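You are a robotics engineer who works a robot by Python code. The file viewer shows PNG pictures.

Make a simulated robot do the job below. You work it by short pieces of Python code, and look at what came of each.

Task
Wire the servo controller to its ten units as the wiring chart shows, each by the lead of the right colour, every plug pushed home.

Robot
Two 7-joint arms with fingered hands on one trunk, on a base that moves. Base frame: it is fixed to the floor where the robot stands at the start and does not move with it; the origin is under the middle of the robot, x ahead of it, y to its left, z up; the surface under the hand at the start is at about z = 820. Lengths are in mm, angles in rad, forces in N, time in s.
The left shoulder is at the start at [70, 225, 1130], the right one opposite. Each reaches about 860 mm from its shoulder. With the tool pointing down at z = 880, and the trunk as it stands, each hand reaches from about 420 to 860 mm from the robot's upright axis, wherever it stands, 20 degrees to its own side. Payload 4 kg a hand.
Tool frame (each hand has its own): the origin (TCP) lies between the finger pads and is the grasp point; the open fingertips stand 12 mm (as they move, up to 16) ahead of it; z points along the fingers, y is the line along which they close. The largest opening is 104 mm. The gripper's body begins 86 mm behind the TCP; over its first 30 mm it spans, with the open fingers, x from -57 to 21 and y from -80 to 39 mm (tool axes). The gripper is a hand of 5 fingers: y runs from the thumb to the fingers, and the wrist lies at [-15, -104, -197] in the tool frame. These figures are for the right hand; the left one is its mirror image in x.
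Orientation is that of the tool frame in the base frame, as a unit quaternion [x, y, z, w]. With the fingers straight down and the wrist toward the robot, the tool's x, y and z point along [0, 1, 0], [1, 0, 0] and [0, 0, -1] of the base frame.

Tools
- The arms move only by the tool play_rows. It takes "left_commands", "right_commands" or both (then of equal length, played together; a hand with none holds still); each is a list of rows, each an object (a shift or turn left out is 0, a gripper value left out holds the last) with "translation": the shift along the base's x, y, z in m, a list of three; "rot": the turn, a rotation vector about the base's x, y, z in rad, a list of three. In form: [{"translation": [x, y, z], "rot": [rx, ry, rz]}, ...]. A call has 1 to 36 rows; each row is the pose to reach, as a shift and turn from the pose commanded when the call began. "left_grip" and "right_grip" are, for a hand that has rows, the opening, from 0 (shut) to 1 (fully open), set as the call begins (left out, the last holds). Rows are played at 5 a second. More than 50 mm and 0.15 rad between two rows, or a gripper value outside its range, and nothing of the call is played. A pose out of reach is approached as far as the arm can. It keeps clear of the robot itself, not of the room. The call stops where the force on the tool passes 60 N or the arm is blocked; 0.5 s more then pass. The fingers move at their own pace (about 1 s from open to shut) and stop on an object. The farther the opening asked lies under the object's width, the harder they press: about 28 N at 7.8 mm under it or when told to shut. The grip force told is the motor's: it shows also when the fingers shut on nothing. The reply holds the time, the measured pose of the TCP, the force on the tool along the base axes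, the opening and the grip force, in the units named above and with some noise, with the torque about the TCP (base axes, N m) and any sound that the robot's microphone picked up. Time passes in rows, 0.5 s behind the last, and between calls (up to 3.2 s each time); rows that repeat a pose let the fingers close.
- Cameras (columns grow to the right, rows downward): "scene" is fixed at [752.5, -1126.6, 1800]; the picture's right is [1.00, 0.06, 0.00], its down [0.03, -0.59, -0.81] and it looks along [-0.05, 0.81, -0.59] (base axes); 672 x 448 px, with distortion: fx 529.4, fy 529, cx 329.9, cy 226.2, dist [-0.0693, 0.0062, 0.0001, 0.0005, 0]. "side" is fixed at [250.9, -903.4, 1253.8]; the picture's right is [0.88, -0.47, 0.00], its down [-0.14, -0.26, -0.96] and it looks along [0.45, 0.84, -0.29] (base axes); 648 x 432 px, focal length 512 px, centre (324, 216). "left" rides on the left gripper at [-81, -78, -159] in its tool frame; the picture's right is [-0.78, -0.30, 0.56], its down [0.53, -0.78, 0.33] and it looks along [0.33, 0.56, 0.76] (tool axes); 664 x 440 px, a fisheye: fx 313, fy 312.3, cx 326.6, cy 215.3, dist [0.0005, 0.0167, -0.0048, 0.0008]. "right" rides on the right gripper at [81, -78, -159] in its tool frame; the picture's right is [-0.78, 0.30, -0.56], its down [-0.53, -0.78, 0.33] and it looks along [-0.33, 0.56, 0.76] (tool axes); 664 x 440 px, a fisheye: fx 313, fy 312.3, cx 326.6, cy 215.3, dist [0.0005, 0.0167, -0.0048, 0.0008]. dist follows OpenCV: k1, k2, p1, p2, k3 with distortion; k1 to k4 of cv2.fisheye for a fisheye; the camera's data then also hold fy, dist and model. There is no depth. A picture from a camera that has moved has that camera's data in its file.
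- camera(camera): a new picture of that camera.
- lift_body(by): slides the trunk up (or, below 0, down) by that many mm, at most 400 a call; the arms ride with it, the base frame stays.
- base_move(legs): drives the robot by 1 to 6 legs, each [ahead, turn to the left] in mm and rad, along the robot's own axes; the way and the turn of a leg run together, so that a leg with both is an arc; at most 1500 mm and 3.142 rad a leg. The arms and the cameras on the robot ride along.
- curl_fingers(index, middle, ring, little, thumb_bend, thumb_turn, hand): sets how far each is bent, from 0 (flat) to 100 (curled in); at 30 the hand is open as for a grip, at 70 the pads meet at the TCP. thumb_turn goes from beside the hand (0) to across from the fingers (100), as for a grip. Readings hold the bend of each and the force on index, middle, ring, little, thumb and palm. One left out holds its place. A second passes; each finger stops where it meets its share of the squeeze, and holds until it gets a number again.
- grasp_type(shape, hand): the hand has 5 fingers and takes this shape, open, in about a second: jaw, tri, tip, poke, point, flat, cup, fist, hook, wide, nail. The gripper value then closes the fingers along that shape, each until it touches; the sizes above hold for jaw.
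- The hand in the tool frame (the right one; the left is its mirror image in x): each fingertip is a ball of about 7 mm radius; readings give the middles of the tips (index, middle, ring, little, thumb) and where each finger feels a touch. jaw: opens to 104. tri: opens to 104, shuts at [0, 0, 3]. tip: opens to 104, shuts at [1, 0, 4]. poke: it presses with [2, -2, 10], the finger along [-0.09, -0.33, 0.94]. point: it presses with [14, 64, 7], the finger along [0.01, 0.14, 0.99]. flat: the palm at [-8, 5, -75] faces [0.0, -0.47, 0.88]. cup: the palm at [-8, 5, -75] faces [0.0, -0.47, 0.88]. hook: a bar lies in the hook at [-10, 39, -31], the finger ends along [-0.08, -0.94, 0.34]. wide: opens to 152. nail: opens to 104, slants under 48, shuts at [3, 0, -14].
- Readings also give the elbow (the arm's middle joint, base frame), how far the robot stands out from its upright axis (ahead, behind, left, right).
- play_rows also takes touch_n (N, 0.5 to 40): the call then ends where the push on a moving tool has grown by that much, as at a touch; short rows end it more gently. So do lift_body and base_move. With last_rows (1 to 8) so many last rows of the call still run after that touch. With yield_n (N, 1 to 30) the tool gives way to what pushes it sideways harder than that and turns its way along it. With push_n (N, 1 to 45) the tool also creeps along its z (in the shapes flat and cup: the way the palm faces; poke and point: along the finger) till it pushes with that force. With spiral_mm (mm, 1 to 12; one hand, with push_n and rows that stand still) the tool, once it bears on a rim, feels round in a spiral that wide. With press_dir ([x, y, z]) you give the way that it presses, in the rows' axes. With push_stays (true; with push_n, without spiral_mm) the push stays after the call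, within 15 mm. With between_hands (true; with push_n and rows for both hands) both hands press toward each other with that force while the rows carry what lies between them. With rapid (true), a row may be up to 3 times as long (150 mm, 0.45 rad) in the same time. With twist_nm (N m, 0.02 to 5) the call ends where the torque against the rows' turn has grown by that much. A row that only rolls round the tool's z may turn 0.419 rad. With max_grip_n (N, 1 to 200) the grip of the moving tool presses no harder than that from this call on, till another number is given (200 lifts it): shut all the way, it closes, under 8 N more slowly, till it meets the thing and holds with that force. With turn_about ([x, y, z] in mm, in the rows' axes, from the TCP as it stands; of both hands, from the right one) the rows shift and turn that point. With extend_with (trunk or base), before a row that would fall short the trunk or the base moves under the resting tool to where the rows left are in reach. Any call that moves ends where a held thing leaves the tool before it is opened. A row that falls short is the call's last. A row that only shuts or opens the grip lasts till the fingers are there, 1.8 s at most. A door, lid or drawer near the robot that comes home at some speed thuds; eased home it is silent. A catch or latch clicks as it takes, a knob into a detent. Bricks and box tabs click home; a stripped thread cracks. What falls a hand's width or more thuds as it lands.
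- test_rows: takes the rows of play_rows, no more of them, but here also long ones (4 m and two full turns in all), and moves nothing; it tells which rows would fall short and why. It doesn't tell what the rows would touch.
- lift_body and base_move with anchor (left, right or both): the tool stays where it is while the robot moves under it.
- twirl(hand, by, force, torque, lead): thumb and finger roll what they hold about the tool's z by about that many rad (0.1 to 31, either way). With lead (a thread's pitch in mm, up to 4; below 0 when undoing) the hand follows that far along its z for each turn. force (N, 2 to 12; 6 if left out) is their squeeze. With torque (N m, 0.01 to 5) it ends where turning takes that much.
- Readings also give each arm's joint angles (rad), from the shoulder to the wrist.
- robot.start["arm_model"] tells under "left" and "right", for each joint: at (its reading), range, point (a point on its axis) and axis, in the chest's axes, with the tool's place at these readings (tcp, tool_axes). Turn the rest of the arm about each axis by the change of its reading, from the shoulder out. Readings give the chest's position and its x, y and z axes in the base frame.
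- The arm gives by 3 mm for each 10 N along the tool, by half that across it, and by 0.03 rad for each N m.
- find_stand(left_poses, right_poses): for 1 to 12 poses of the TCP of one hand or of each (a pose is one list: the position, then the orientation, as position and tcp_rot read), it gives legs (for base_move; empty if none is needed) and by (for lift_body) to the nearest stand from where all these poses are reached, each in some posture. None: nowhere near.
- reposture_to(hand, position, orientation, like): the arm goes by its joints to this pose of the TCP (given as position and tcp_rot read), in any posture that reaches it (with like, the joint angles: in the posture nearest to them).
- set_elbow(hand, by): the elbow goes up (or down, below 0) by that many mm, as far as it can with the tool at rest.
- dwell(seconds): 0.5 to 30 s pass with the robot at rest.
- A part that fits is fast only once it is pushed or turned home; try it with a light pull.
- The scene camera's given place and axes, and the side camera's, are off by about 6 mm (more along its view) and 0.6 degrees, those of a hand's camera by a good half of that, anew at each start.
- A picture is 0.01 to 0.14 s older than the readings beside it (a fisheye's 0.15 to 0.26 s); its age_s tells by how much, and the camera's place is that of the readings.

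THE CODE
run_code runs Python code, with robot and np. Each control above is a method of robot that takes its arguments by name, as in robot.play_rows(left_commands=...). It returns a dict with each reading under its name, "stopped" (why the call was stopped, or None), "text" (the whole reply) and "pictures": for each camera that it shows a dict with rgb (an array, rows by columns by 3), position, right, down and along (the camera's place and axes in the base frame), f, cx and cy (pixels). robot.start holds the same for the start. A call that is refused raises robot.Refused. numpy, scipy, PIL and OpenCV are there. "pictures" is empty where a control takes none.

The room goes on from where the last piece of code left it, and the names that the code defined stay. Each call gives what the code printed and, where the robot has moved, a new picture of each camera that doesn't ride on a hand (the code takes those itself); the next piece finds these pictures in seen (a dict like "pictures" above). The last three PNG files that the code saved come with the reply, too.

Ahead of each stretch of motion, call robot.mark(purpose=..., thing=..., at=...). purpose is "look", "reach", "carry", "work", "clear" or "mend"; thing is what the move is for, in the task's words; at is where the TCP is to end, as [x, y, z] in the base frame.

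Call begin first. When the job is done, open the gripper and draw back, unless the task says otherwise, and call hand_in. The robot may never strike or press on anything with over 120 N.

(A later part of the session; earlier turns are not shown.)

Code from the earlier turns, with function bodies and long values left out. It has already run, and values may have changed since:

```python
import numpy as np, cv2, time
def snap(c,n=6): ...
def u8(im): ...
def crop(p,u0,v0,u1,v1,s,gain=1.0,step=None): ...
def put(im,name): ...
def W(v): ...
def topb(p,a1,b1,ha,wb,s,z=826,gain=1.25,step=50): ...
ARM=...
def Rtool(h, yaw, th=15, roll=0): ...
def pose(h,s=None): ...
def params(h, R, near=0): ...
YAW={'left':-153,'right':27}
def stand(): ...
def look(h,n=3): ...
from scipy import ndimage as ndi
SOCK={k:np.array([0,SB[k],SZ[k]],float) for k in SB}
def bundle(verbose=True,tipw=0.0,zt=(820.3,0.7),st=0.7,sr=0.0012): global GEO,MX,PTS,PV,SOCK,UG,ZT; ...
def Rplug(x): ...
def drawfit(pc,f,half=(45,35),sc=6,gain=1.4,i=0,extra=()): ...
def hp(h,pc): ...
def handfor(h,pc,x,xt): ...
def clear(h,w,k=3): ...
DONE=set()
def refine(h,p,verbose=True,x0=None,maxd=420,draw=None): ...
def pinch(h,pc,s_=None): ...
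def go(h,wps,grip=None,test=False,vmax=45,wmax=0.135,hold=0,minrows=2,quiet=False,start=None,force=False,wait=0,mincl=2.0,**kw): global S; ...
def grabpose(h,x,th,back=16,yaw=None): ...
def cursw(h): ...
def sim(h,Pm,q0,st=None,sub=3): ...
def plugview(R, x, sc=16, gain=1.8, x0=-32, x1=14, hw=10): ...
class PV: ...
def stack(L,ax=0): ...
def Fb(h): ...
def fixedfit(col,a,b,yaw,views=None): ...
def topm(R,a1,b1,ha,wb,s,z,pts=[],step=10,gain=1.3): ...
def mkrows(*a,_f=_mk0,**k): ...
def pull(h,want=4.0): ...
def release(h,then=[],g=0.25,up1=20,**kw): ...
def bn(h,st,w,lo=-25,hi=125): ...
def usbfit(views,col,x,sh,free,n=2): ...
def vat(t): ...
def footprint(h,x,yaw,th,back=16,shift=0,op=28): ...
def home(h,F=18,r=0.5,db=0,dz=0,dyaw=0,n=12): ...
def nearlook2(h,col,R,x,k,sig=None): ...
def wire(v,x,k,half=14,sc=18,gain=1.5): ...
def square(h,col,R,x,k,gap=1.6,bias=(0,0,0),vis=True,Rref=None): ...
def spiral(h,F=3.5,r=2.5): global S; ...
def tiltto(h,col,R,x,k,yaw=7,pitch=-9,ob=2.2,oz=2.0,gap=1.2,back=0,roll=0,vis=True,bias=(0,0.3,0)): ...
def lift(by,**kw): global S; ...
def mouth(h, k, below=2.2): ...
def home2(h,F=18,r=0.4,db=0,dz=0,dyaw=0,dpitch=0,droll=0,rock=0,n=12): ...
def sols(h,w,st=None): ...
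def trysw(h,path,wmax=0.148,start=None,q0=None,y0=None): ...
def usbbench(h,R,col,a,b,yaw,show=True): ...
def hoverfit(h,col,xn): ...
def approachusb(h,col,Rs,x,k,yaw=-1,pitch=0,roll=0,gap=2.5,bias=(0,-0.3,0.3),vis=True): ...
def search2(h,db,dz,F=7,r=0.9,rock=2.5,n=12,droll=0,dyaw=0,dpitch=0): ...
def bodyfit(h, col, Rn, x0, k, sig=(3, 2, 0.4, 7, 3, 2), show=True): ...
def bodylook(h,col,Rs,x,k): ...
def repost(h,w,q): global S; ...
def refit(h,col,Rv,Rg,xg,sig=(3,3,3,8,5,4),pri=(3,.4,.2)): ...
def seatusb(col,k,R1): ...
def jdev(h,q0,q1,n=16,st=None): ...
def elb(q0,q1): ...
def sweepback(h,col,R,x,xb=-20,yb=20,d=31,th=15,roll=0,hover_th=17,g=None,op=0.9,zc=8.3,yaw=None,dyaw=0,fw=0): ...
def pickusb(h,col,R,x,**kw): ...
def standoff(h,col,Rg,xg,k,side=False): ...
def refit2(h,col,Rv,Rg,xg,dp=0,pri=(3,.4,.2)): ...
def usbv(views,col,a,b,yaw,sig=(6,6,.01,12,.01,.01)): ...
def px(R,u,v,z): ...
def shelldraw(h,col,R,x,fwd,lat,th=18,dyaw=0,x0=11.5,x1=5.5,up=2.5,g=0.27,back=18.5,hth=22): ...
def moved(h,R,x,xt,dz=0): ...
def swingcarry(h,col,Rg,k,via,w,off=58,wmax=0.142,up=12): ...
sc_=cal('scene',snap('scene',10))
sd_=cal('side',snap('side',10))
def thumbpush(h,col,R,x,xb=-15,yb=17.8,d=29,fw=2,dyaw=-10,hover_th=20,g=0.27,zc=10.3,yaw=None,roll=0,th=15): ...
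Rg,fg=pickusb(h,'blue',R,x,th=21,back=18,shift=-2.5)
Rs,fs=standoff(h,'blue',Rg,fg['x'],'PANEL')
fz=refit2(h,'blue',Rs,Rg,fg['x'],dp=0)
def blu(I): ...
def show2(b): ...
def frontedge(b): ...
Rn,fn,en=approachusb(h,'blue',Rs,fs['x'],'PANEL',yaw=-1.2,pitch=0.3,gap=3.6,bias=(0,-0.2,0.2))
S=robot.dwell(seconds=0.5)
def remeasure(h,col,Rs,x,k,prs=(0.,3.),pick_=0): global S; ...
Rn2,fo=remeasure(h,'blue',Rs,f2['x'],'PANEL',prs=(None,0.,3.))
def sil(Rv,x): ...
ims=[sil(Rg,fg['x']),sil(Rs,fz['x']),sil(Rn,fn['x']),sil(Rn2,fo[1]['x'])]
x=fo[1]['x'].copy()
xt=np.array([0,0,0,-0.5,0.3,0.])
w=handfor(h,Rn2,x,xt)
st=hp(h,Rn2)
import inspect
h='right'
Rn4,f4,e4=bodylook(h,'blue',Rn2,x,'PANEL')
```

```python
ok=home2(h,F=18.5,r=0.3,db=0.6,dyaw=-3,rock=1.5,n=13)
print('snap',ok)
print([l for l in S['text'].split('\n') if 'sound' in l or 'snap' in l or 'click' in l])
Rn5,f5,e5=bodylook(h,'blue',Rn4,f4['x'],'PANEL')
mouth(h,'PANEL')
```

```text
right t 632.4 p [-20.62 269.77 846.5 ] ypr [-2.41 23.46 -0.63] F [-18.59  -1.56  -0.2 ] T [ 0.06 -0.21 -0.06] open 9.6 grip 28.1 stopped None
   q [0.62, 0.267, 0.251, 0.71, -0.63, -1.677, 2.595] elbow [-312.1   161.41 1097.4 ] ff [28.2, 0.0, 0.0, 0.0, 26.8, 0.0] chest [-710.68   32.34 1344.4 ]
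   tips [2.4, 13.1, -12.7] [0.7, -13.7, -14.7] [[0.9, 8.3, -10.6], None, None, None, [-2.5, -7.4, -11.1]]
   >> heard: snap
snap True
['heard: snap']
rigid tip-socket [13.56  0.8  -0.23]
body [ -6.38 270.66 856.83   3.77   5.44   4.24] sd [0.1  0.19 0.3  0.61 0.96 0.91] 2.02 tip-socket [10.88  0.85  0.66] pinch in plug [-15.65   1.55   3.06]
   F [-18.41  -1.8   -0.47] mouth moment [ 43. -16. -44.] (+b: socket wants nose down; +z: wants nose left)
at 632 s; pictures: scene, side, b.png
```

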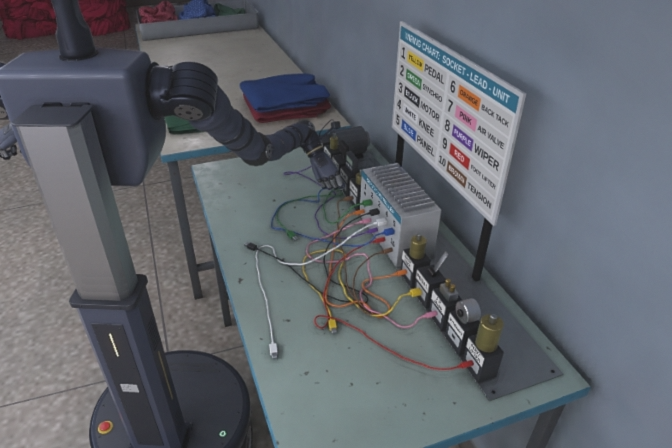

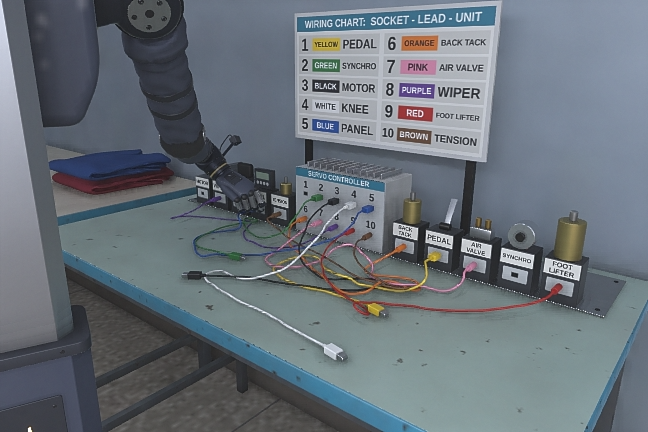

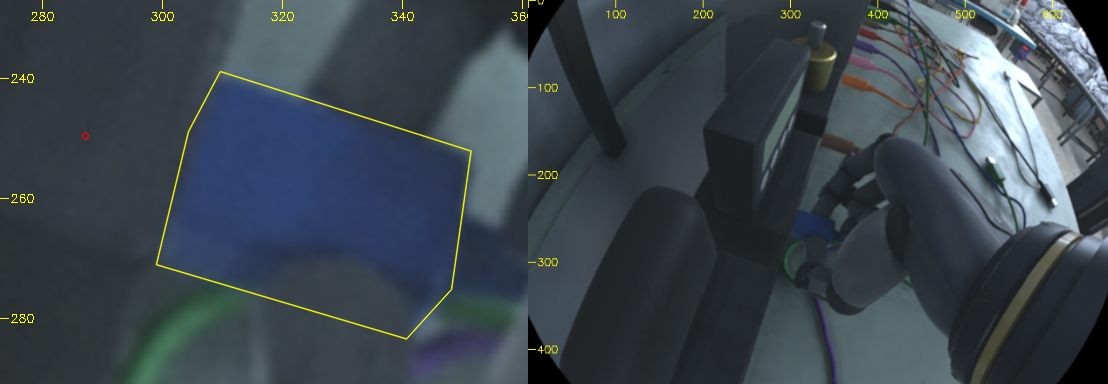

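```python
pull(h,4.2)
Rn6,f6,e6=bodylook(h,'blue',Rn5,f5['x'],'PANEL')
```

```text
right t 634.7 p [-21.66 269.88 845.4 ] ypr [-2.2  23.78 -0.26] F [ 4.28 -1.17 -1.6 ] T [0.04 0.08 0.01] open 8.9 grip 28.0 stopped None
   q [0.588, 0.255, 0.253, 0.777, -0.635, -1.702, 2.585] elbow [-317.69  156.18 1092.8 ] ff [25.8, 0.1, 0.0, 0.0, 25.5, 0.0] chest [-707.34   32.01 1344.2 ]
   tips [2.6, 12.8, -13.1] [1.8, -14.3, -14.8] [[0.7, 8.0, -10.5], None, None, None, [-0.5, -9.0, -11.3]]
pull: force -18.4 -> 4.6 moved [-1.04  0.11 -1.1 ]
rigid tip-socket [8.11 0.5  0.93]
body [ -6.53 270.28 856.56   0.85   0.87   4.01] sd [0.08 0.15 0.26 0.42 0.71 0.75] 2.07 tip-socket [10.81 -0.14 -0.57] pinch in plug [-18.     1.13   2.83]
at 635 s; pictures: scene, side, b.png
```

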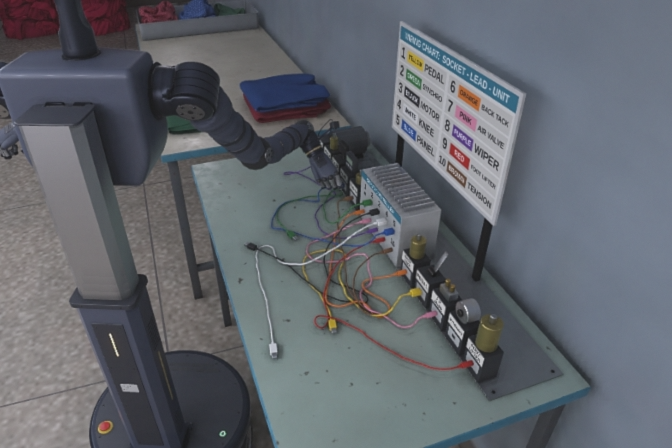

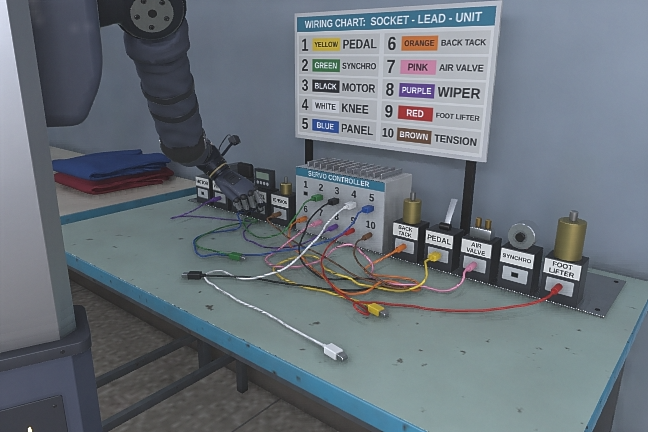

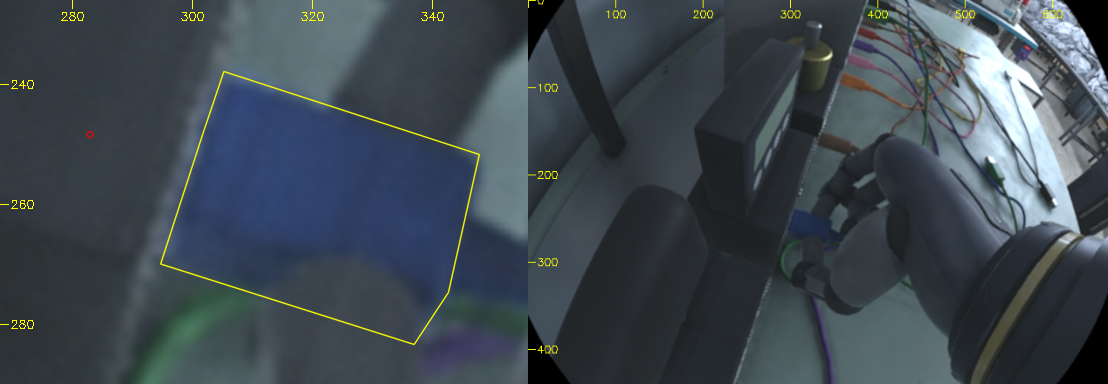

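```python
DONE.add('PANEL')
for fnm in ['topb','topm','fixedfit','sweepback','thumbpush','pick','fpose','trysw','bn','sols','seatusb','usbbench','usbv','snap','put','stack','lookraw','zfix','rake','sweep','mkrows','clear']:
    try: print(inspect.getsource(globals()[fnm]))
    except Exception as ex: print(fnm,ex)
```

```text
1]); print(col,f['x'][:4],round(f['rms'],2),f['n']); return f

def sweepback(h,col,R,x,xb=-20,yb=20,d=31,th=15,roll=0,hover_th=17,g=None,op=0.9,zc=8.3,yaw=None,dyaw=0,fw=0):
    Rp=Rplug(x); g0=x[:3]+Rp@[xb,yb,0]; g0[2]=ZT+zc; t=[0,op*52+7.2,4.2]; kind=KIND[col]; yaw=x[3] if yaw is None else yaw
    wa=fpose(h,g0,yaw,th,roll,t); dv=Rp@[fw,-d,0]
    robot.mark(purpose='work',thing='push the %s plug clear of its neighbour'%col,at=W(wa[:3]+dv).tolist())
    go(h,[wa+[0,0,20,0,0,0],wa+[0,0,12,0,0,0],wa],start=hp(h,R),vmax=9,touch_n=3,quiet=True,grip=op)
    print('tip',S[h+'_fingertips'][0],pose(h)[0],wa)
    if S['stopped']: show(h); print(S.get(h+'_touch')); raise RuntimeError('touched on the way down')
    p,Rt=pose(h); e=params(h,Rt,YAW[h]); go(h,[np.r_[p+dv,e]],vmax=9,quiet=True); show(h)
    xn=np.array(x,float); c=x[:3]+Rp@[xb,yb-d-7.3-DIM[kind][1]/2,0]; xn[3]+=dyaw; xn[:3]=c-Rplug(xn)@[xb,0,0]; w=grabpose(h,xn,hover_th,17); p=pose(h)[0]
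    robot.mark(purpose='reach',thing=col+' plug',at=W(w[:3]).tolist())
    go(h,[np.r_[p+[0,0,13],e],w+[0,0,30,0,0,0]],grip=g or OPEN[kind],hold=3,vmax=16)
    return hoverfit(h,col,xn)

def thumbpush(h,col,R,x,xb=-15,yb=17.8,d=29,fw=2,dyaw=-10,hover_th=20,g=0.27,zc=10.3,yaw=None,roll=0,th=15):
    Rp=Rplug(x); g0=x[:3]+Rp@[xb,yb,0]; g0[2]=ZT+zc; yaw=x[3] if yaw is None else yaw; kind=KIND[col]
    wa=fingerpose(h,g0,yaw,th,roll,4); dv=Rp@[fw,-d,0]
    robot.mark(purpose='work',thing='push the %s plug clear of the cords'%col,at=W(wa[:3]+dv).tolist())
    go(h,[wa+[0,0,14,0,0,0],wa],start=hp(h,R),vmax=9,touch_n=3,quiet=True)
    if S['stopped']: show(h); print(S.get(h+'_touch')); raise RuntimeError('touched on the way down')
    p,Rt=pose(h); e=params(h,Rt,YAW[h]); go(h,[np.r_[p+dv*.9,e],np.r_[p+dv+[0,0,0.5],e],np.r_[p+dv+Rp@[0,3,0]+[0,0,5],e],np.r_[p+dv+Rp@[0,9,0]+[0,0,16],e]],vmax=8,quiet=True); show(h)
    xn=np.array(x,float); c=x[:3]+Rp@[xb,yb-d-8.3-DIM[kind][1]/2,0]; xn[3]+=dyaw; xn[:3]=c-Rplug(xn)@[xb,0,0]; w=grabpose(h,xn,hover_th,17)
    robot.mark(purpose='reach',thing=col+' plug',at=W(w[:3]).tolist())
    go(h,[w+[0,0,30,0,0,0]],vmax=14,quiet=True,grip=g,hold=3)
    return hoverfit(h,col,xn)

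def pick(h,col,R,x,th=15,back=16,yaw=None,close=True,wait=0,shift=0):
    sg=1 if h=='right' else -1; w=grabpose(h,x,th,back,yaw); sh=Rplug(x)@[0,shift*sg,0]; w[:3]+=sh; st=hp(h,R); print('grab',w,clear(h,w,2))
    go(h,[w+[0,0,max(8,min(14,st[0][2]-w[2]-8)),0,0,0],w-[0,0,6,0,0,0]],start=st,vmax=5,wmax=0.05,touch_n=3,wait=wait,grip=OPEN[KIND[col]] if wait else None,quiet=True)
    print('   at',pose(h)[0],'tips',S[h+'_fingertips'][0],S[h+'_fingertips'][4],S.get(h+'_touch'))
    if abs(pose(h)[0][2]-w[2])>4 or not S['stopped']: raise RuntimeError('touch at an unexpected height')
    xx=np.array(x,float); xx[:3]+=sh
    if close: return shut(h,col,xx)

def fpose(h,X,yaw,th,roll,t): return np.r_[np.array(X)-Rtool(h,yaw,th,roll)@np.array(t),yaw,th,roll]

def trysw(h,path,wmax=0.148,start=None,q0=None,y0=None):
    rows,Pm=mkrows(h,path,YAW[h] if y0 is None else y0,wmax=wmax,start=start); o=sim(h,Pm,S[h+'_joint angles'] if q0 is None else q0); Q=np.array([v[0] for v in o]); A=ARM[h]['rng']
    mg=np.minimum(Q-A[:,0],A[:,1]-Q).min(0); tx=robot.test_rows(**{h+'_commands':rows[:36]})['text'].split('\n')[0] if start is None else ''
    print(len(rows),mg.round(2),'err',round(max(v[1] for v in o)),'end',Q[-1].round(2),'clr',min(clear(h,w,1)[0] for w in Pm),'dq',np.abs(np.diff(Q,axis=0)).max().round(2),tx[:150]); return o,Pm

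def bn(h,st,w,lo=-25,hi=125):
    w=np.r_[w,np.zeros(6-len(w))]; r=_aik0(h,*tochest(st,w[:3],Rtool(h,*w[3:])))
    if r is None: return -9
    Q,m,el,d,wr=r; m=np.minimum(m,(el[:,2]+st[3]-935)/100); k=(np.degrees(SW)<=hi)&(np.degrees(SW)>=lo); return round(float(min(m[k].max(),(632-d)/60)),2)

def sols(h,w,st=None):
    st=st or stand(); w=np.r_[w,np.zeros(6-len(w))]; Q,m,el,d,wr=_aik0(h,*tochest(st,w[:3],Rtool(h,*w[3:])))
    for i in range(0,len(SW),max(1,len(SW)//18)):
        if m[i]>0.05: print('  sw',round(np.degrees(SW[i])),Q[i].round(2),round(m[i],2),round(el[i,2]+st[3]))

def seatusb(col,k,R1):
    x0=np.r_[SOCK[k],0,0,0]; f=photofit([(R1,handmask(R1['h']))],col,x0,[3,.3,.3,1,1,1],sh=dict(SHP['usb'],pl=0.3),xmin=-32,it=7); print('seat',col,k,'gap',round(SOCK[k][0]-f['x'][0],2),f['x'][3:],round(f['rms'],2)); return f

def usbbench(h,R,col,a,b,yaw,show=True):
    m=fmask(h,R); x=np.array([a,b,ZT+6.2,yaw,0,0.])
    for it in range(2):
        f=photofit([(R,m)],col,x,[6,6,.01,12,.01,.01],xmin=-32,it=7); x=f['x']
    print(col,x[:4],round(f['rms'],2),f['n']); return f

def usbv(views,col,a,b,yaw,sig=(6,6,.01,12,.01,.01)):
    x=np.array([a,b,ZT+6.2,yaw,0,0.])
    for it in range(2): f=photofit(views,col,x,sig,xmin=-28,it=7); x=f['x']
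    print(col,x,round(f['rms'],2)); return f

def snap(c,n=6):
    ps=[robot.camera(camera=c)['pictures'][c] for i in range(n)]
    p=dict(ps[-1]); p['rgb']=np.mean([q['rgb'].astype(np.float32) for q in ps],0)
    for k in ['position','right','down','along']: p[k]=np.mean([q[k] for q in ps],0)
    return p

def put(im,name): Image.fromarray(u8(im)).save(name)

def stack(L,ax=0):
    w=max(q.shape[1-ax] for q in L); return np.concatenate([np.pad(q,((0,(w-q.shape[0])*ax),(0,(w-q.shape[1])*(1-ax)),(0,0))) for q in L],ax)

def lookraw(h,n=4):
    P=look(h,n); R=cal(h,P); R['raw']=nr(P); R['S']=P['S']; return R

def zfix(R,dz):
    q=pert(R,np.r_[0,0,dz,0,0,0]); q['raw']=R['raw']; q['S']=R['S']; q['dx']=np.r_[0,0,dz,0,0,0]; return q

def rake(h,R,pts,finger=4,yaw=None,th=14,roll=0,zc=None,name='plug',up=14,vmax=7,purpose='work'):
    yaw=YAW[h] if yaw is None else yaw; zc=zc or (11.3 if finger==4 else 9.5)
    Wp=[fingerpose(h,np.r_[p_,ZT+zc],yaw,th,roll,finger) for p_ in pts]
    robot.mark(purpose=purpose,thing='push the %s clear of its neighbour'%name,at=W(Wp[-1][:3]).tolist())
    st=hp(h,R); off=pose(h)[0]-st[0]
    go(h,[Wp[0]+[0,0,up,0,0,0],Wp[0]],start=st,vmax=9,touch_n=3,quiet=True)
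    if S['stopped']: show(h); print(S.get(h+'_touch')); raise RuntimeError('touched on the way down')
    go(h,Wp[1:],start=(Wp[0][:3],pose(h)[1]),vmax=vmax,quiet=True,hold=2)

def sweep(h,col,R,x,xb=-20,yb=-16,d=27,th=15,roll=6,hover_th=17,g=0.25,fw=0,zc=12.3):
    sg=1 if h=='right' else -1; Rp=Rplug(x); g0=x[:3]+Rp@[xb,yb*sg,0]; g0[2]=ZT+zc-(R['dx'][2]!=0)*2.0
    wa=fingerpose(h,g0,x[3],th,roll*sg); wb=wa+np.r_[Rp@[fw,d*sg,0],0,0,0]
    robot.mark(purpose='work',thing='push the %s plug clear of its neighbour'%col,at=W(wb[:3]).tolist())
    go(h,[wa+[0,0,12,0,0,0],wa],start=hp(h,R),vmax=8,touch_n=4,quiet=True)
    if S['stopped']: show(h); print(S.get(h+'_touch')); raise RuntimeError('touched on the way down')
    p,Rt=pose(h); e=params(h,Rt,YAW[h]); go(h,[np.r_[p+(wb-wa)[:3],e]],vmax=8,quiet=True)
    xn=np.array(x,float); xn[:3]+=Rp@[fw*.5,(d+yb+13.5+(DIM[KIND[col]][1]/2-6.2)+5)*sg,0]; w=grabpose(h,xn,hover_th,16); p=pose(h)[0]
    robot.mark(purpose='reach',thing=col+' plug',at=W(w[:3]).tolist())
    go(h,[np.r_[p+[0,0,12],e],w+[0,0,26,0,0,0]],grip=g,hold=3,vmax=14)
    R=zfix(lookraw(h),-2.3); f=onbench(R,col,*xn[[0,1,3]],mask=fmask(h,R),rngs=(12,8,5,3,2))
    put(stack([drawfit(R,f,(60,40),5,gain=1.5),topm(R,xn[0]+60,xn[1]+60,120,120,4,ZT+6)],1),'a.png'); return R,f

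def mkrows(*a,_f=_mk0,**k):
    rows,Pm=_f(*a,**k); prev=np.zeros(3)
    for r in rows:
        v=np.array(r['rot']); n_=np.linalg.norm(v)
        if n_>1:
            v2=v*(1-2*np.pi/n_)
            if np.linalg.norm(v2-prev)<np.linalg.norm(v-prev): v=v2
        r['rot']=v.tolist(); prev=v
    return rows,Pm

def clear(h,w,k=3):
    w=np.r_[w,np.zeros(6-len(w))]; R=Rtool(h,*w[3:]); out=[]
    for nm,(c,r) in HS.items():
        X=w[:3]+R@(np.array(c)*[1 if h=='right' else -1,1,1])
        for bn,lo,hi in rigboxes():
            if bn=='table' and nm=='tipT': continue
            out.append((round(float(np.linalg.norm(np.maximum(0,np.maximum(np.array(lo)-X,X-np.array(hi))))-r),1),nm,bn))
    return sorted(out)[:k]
at 635 s; pictures: none, as the robot has not moved
```

```python
def fresh():
    global sc_,sd_
    sc_=dict(sc_); sd_=dict(sd_); sc_['rgb']=snap('scene',8)['rgb']; sd_['rgb']=snap('side',8)['rgb']
fresh()
put(topb(sc_,20,420,500,920,1.5,z=824,gain=1.3),'a.png')
put(topb(sd_,20,420,500,920,1.5,z=824,gain=1.2),'b.png')
for c_,xx in [('yellow',(-252,-297,256)),('green',(-228,100,290)),('white',(-404,-324,263)),('black',(-371.6,96.4,122))]:
    try: fixedfit(c_,*xx)
    except Exception as ex: print(c_,ex)
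```

```text
yellow [-251.49 -297.    825.57  256.34] 0.38 33
green [-234.39   91.4   825.57  287.95] 0.21 27
white [-408.24 -324.57  825.57  261.3 ] 0.33 44
black [-372.34   97.52  825.57  125.39] 0.11 34
at 635 s; pictures: a.png, b.png
```

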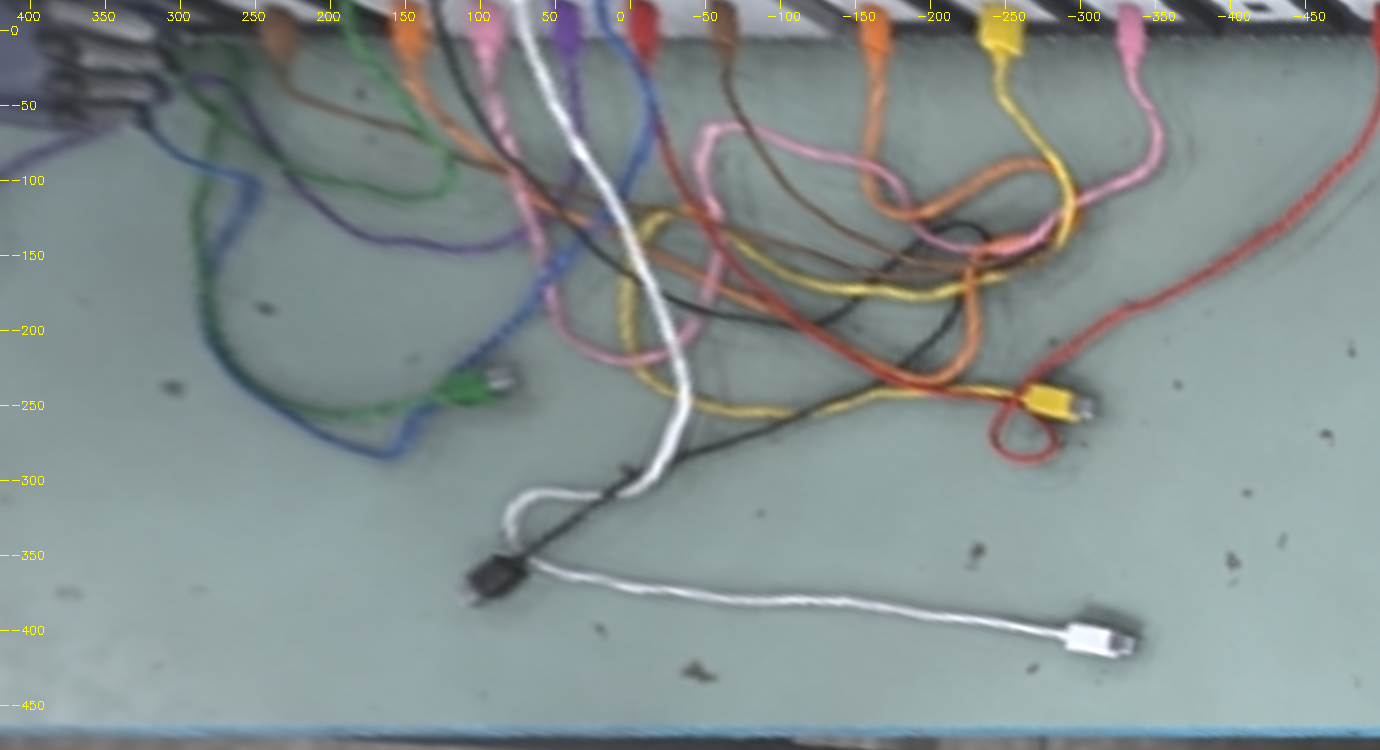

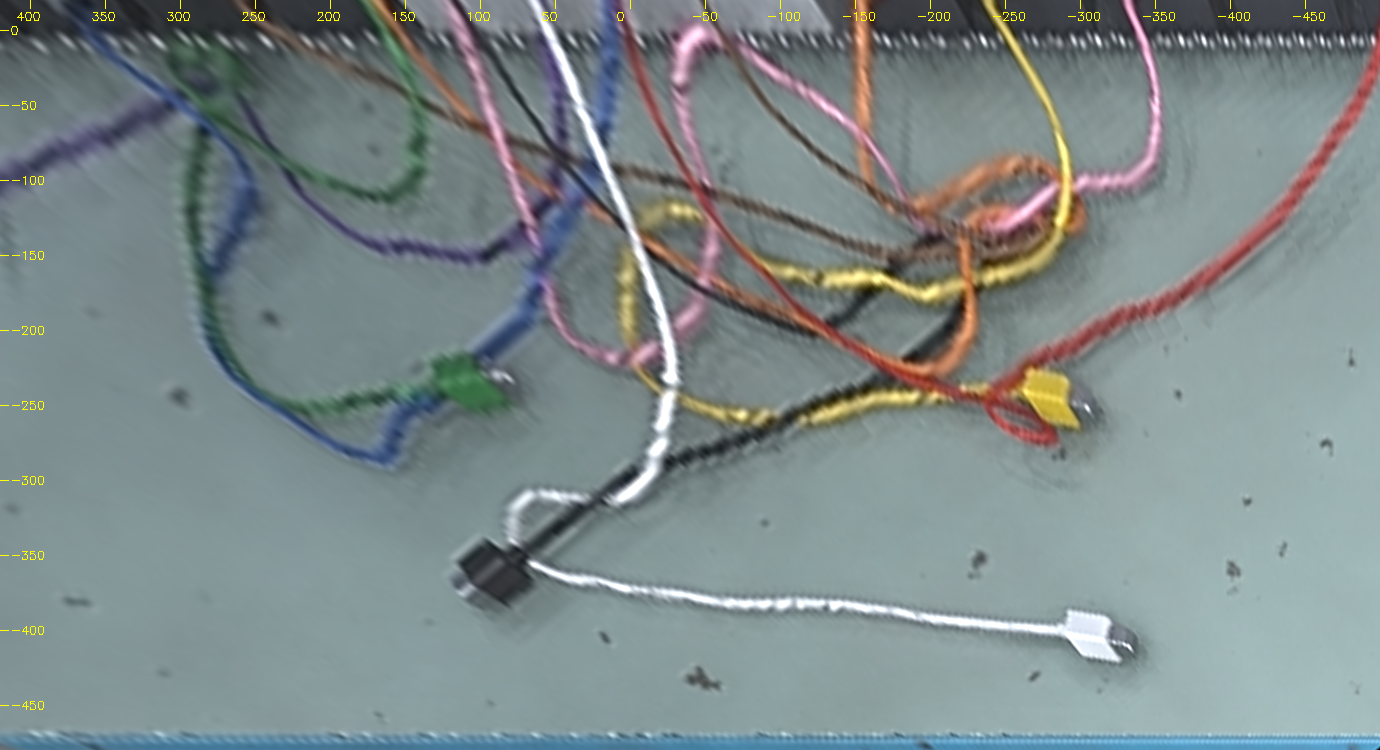

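```python
xY=np.array([-251.5,-297,ZT+6.2,256.3,0,0.])
wY=grabpose(h,xY,14,0)+[0,0,34,0,0,0]; print(wY, bn(h,stand(),wY), bn(h,stand(),grabpose(h,xY,10,-5)))
xY2=xY.copy(); xY2[:3]+=Rplug(xY)@[65,0,0]
for th_ in (10,15,21): print(th_,bn(h,stand(),grabpose(h,xY2,th_,-5)),bn(h,stand(),grabpose(h,xY2,th_,18)))
print(cursw(h)[:2], stand())
sols(h,wY)
p_,R_=pose(h); e_=params(h,R_,YAW[h]); up=-R_[:,2]; up[0]=0; up/=np.linalg.norm(up)
pre=[np.r_[p_+up*20+[-3,0,0],e_],np.r_[p_+up*45+[-22,0,0],e_],np.array([-110,250,925,22,20,0.])]
o,Pm=trysw(h,pre,wmax=0.135)
for via in ([[-230,140,960,110,20,15],[-290,-60,955,200,19,15]],[[-230,140,960,110,20,5],[-300,-100,940,200,17,5]],[[-240,120,960,100,20,0],[-290,-130,930,200,15,0]]):
    trysw(h,[np.array(v,float) for v in via]+[wY],wmax=0.142,start=(pre[-1][:3],Rtool(h,*pre[-1][3:])),q0=o[-1][0],y0=22)
```

```text
[-252.81 -297.3   847.88  256.3    14.      0.  ] 0.17 0.16
10 0.21 0.21
15 0.24 0.24
21 0.28 0.29
(5, array([ 0.59,  0.26,  0.24,  0.76, -0.62, -1.69,  2.59])) (np.float64(-707.3412645778293), np.float64(32.007018770806134), np.float64(67.93135164714347), np.float64(1344.2))
  sw -60 [ 0.45  0.66  2.49  1.31 -1.47 -1.56  2.26] 0.08 1110
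  sw -40 [ 0.29  0.51  2.3   1.31 -1.19 -1.77  2.32] 0.24 1071
  sw 80 [-0.92  0.41  1.    1.31  1.02 -1.88 -2.78] 0.12 1158
7 [1.33 0.6  2.31 0.82 2.21 0.02 0.45] err 0 end [ 0.18  0.22  0.14  1.67 -0.57 -1.96  2.09] clr (12.8, 'thIP', 'PANEL') dq 0.25 every row is in reach
32 [0.   0.62 1.61 0.17 1.37 0.06 0.31] err 6 end [-1.11  0.55  0.79  1.31  1.32 -1.67 -2.69] clr (100.1, 'idxPIP', 'TENSIONtop') dq 0.24 
31 [0.   0.63 1.57 0.12 1.24 0.06 0.32] err 44 end [-1.12  0.55  0.79  1.31  1.33 -1.67 -2.69] clr (100.3, 'idxPIP', 'TENSIONtop') dq 0.41 
31 [0.   0.56 1.54 0.04 1.14 0.05 0.32] err 102 end [-1.13  0.56  0.77  1.31  1.35 -1.65 -2.68] clr (102.0, 'idxPIP', 'TENSIONtop') dq 0.54
at 635 s; pictures: scene, side
```

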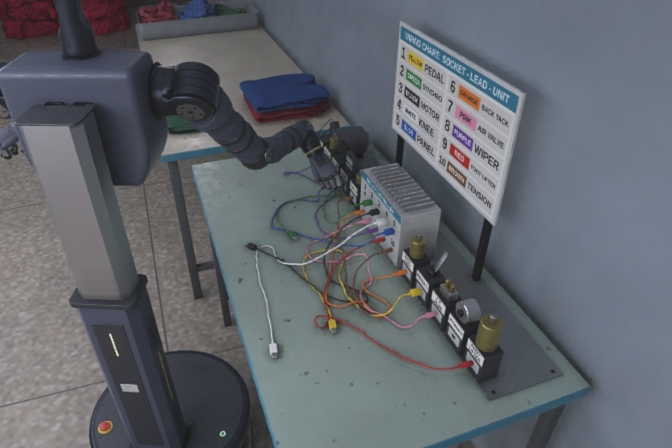

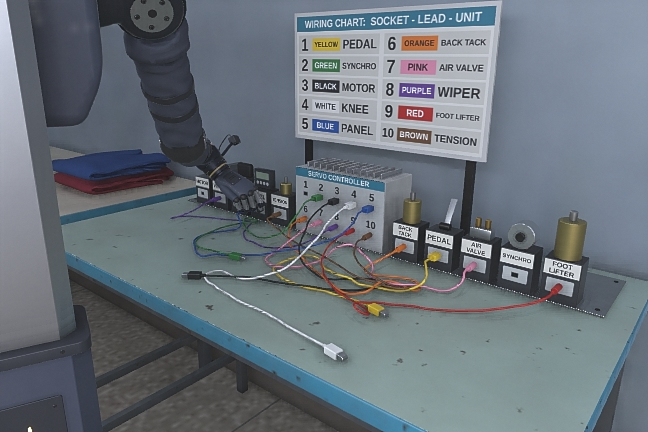

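```python
import io, contextlib
def swingscore(h,path,start,q0,y0,wmax=0.142):
    rows,Pm=mkrows(h,path,y0,wmax=wmax,start=start); o=sim(h,Pm,q0); Q=np.array([v[0] for v in o]); A=ARM[h]['rng']
    mg=np.minimum(Q-A[:,0],A[:,1]-Q).min(0); return len(rows),mg,max(v[1] for v in o),min(clear(h,w,1)[0][0] for w in Pm[::2]),np.abs(np.diff(Q,axis=0)).max()
st0=(pre[-1][:3],Rtool(h,*pre[-1][3:])); q0_=o[-1][0]
import time; t0_=time.time()
for via in ([[-170,160,960,110,20,15],[-230,-40,955,195,21,18]],
            [[-170,200,950,110,22,15],[-220,40,945,195,22,20]],
            [[-170,100,960,110,20,15],[-210,-120,955,195,21,18]],
            [[-170,160,960,110,20,10],[-200,-60,960,190,22,22]],
            [[-170,160,980,110,20,15],[-230,-40,990,195,21,18]],
            [[-190,160,930,110,20,15],[-240,-40,910,195,21,20]]):
    r_=swingscore(h,[np.array(v,float) for v in via]+[wY],st0,q0_,22); print(via,r_[0],r_[1].round(2),round(r_[2]),r_[3],round(r_[4],2))
print(time.time()-t0_)
```

```text
[[-170, 160, 960, 110, 20, 15], [-230, -40, 955, 195, 21, 18]] 32 [0.   0.63 1.64 0.33 1.29 0.06 0.32] 4 97.0 0.24
[[-170, 200, 950, 110, 22, 15], [-220, 40, 945, 195, 22, 20]] 32 [0.   0.63 1.75 0.37 1.33 0.07 0.32] 7 94.7 0.26
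[[-170, 100, 960, 110, 20, 15], [-210, -120, 955, 195, 21, 18]] 32 [0.   0.63 1.53 0.28 1.24 0.06 0.32] 3 94.3 0.21
[[-170, 160, 960, 110, 20, 10], [-200, -60, 960, 190, 22, 22]] 32 [0.   0.63 1.6  0.28 1.24 0.06 0.32] 3 90.6 0.22
[[-170, 160, 980, 110, 20, 15], [-230, -40, 990, 195, 21, 18]] 32 [0.   0.63 1.54 0.3  1.28 0.06 0.32] 3 97.1 0.24
[[-190, 160, 930, 110, 20, 15], [-240, -40, 910, 195, 21, 20]] 32 [0.   0.63 1.75 0.34 1.31 0.07 0.32] 6 98.2 0.23
3.687608242034912
at 635 s; pictures: none, as the robot has not moved
```

```python
robot.mark(purpose='clear',thing='blue plug in PANEL',at=W(pre[-1][:3]).tolist())
release(h,then=[pre[-1]],g=0.27,hold=1)
P=look(h,4); R1=refine(h,P); R1['h']=h; f_=seatusb('blue','PANEL',R1)
put(stack([drawfit(R1,f_,(60,40),5,gain=1.8),crop(R1,0,0,664,440,1,1.3,100)],1),'a.png')
```

```text
right t 638.6 p [-113.07  249.03  926.  ] ypr [21.81 20.09  0.07] F [-0.11  0.26  0.4 ] T [ 0.03 -0.02  0.01] open 28.7 grip 0.1 stopped None
   q [0.171, 0.211, 0.143, 1.681, -0.574, -1.965, 2.098] elbow [-381.08   52.61 1030.5 ] ff [0.1, 0.0, 0.0, 0.0, 0.1, 0.0] chest [-707.72   31.62 1345.8 ]
refine n 325 ['1', 'KNEE', 'PANEL', 'TENSION', 'WIPER', 'ctrl'] [ 2.4   0.55 -3.09] [-0.29  0.06 -0.33] sd [0.26 0.29 0.21] med 0.11 bias [-0.06 -0.08]
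seat blue PANEL gap 0.53 [-0.76 -0.14  0.29] 2.53
at 639 s; pictures: scene, side, a.png
```

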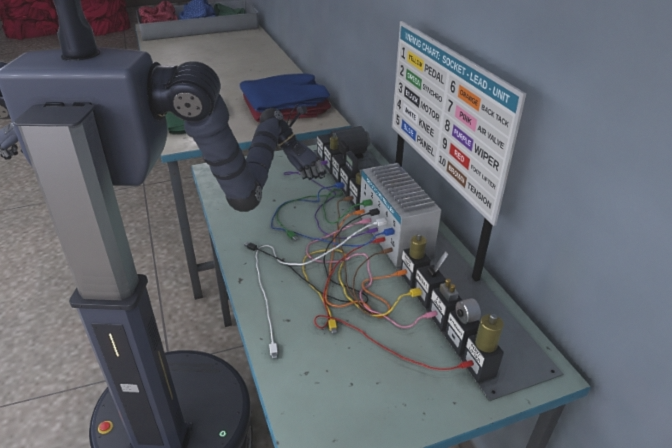

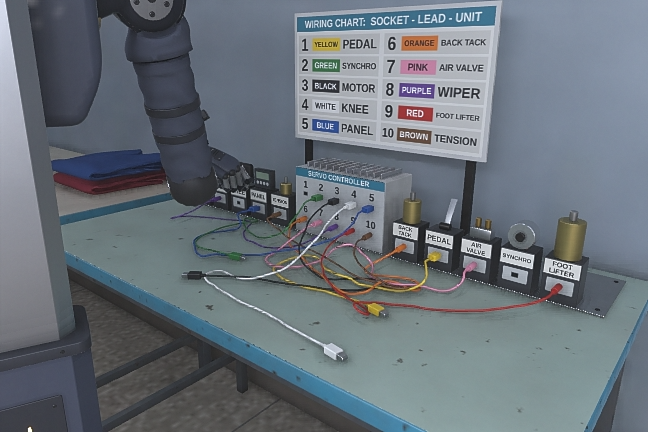

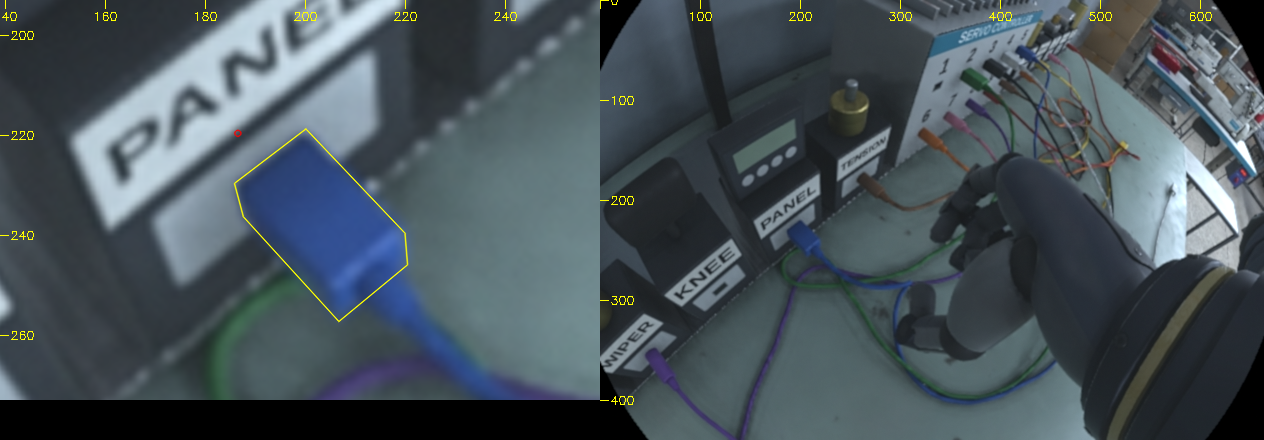

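```python
put(crop(R1,150,200,330,230,4,1.7,50),'a.png')
```

```text
at 639 s; pictures: a.png
```

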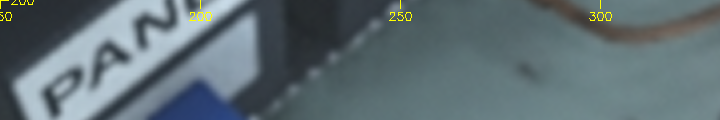

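```python
P2=dict(R1); P2['rgb']=snap(h,10)['rgb']
put(crop(P2,160,215,380,340,6,1.9,20),'a.png')
put(crop(P2,260,40,560,420,3,1.6,50),'b.png')
```

```text
at 639 s; pictures: a.png, b.png
```

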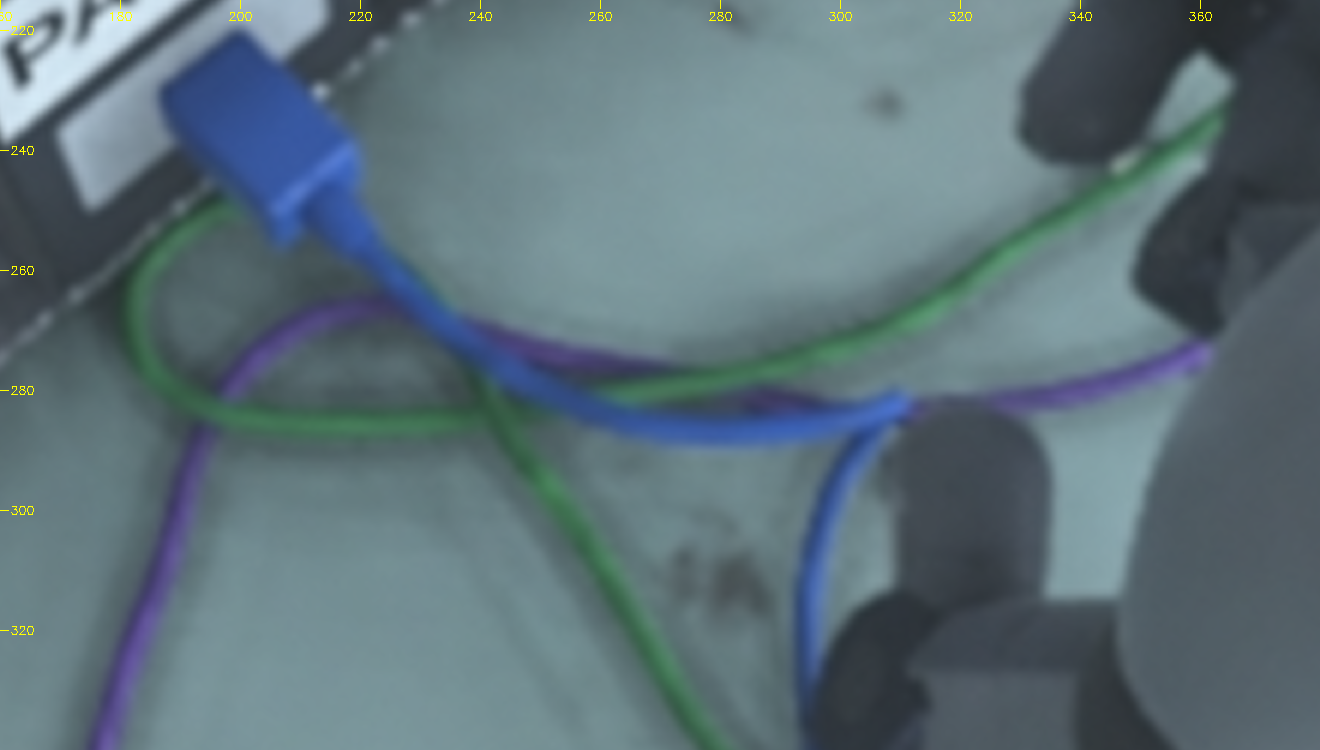

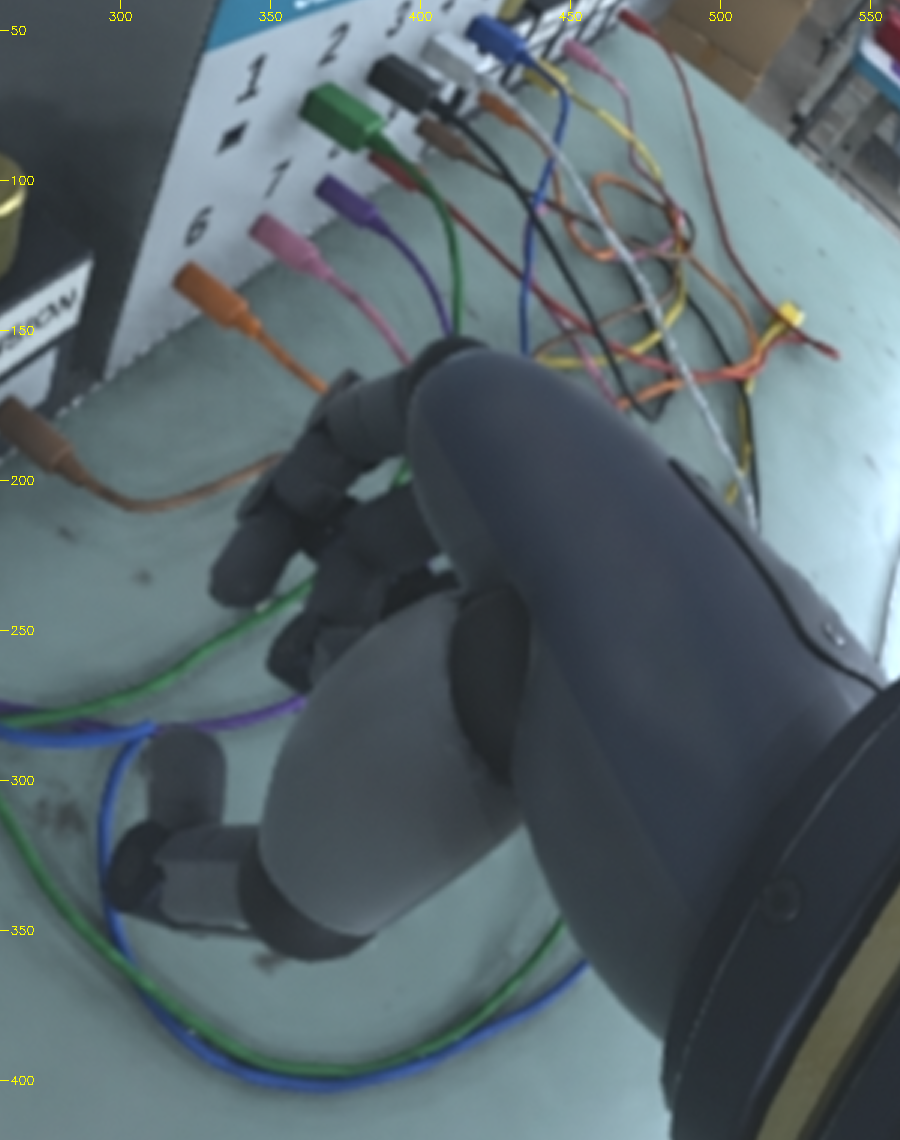

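```python
via=[np.array(v,float) for v in [[-170,100,960,110,20,15],[-215,-120,955,195,21,18]]]
trysw(h,via+[wY],wmax=0.142)
robot.mark(purpose='reach',thing='second yellow plug',at=W(wY[:3]).tolist())
go(h,via+[wY],wmax=0.142,hold=3,grip=0.25)
print(cursw(h)[0])
R,f=hoverfit(h,'yellow',xY)
put(crop(R,180,120,480,380,3.5,1.5,20),'b.png')
```

```text
32 [0.   0.62 1.53 0.29 1.25 0.06 0.32] err 3 end [-1.12  0.56  0.78  1.3   1.34 -1.66 -2.69] clr (95.5, 'litMCP', 'ctrl') dq 0.21 every row is in reach
right t 645.6 p [-252.76 -296.55  849.8 ] ypr [-103.56   13.8     0.25] F [-0.3   0.56  0.6 ] T [-0.02  0.03 -0.01] open 25.1 grip 0.1 stopped None
   q [-1.107, 0.532, 0.813, 1.323, 1.302, -1.689, -2.69] elbow [-395.49 -278.35 1209.2 ] ff [0.0, 0.0, 0.1, 0.0, 0.1, 0.0] chest [-707.47   31.19 1343.9 ]
100
yellow [-252.76 -298.35  825.57  258.97] 0.21 28
yellow [-253.14 -297.95  825.57  257.92] 8.14 1304
yellow [-250.77 -298.3   825.57  254.35] 9.27 1186
at 646 s; pictures: scene, side, a.png, b.png
```

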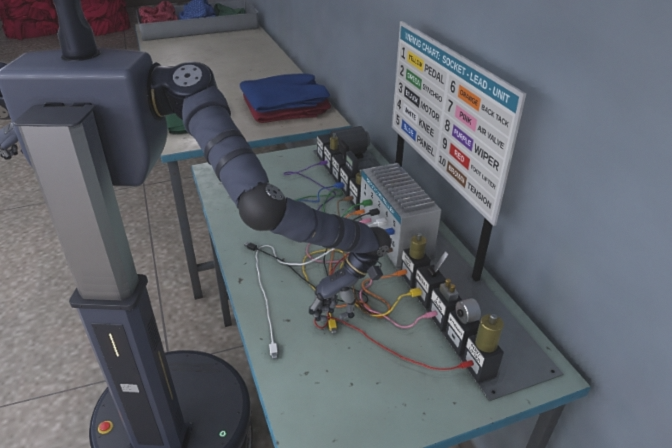

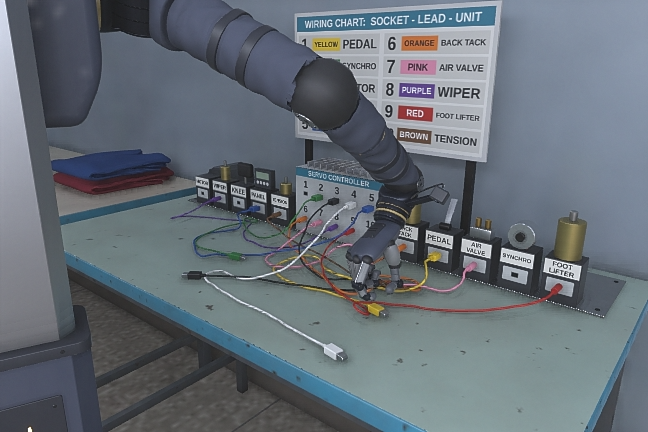

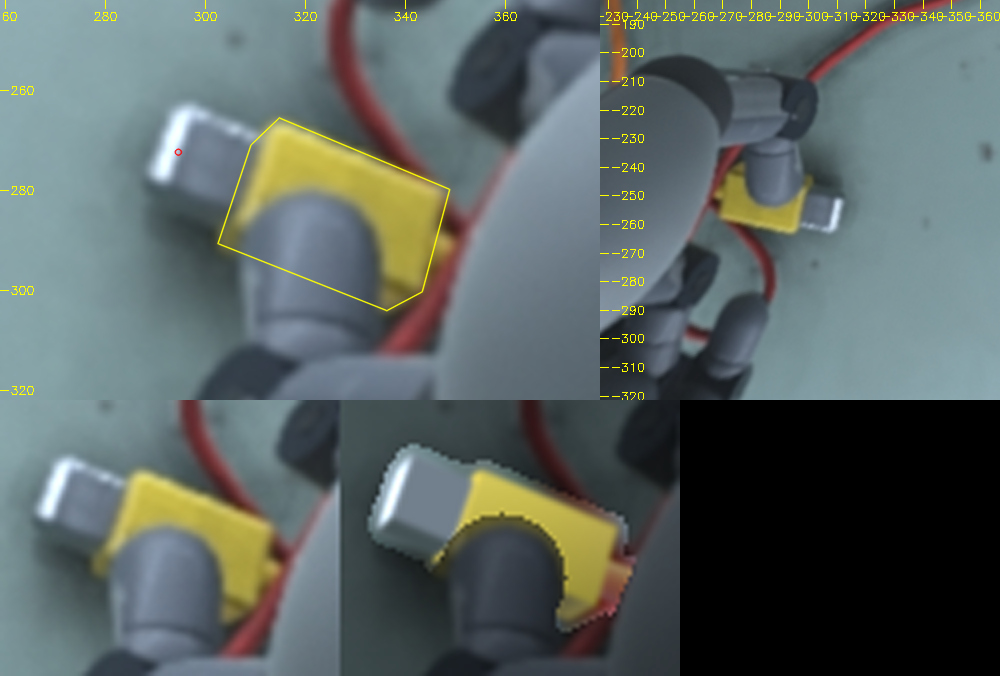

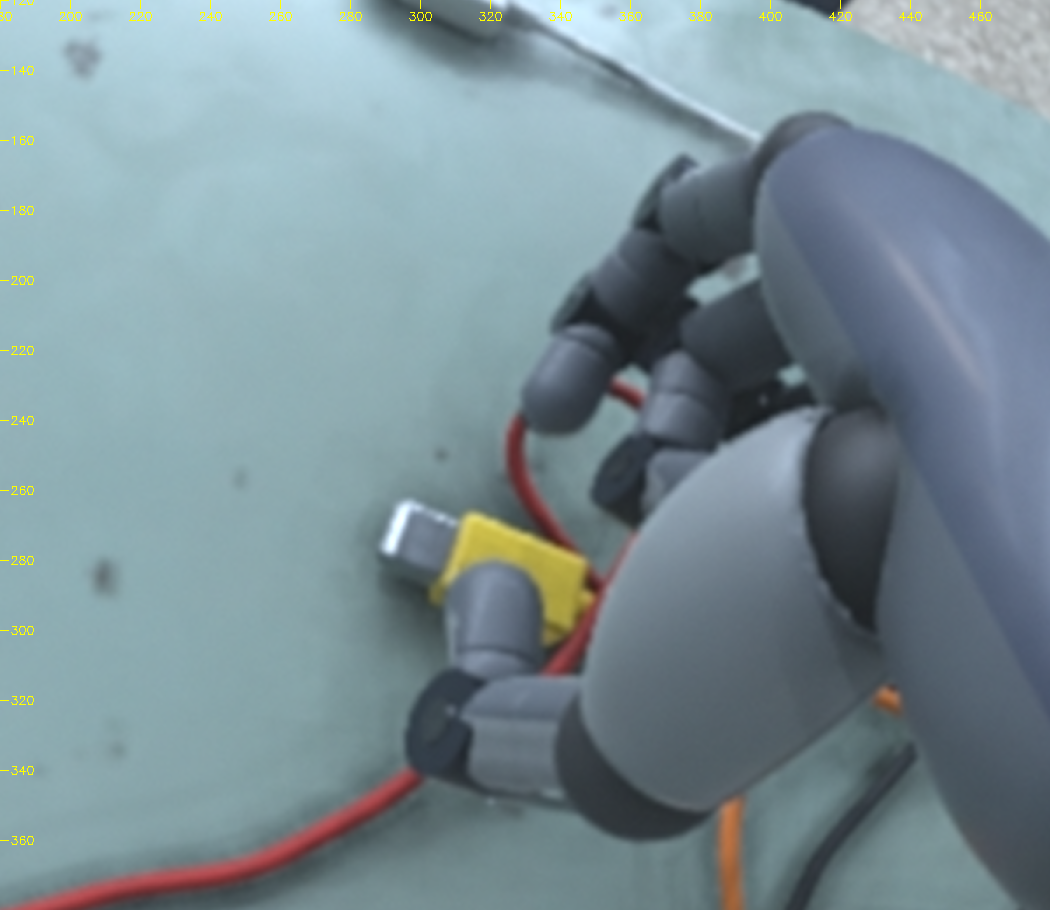

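```python
x=f['x'].copy(); Rp=Rplug(x)
pts=[(x[:3]+Rp@[-bk,s_*20,0],7) for bk in (0,) for s_ in (1,-1)]
L=[topm(v,-180,-200,140,150,3.2,ZT+3,pts=pts,step=20,gain=g_) for v,g_ in ((R,1.4),(sc_,1.3),(sd_,1.2))]
put(np.hstack(L),'a.png')
put(stack([crop(sd_,345,290,400,325,10,1.2,10),crop(sc_,305,305,350,340,10,1.3,10)],1),'b.png')
print(S[h+'_fingertips'])
```

```text
[[2.1, 19.7, -13.4], [-8.5, -3.7, -46.6], [-25.7, -7.5, -54.9], [-36.1, -7.8, -62.1], [2.1, -20.5, -14.0]]
at 646 s; pictures: a.png, b.png
```

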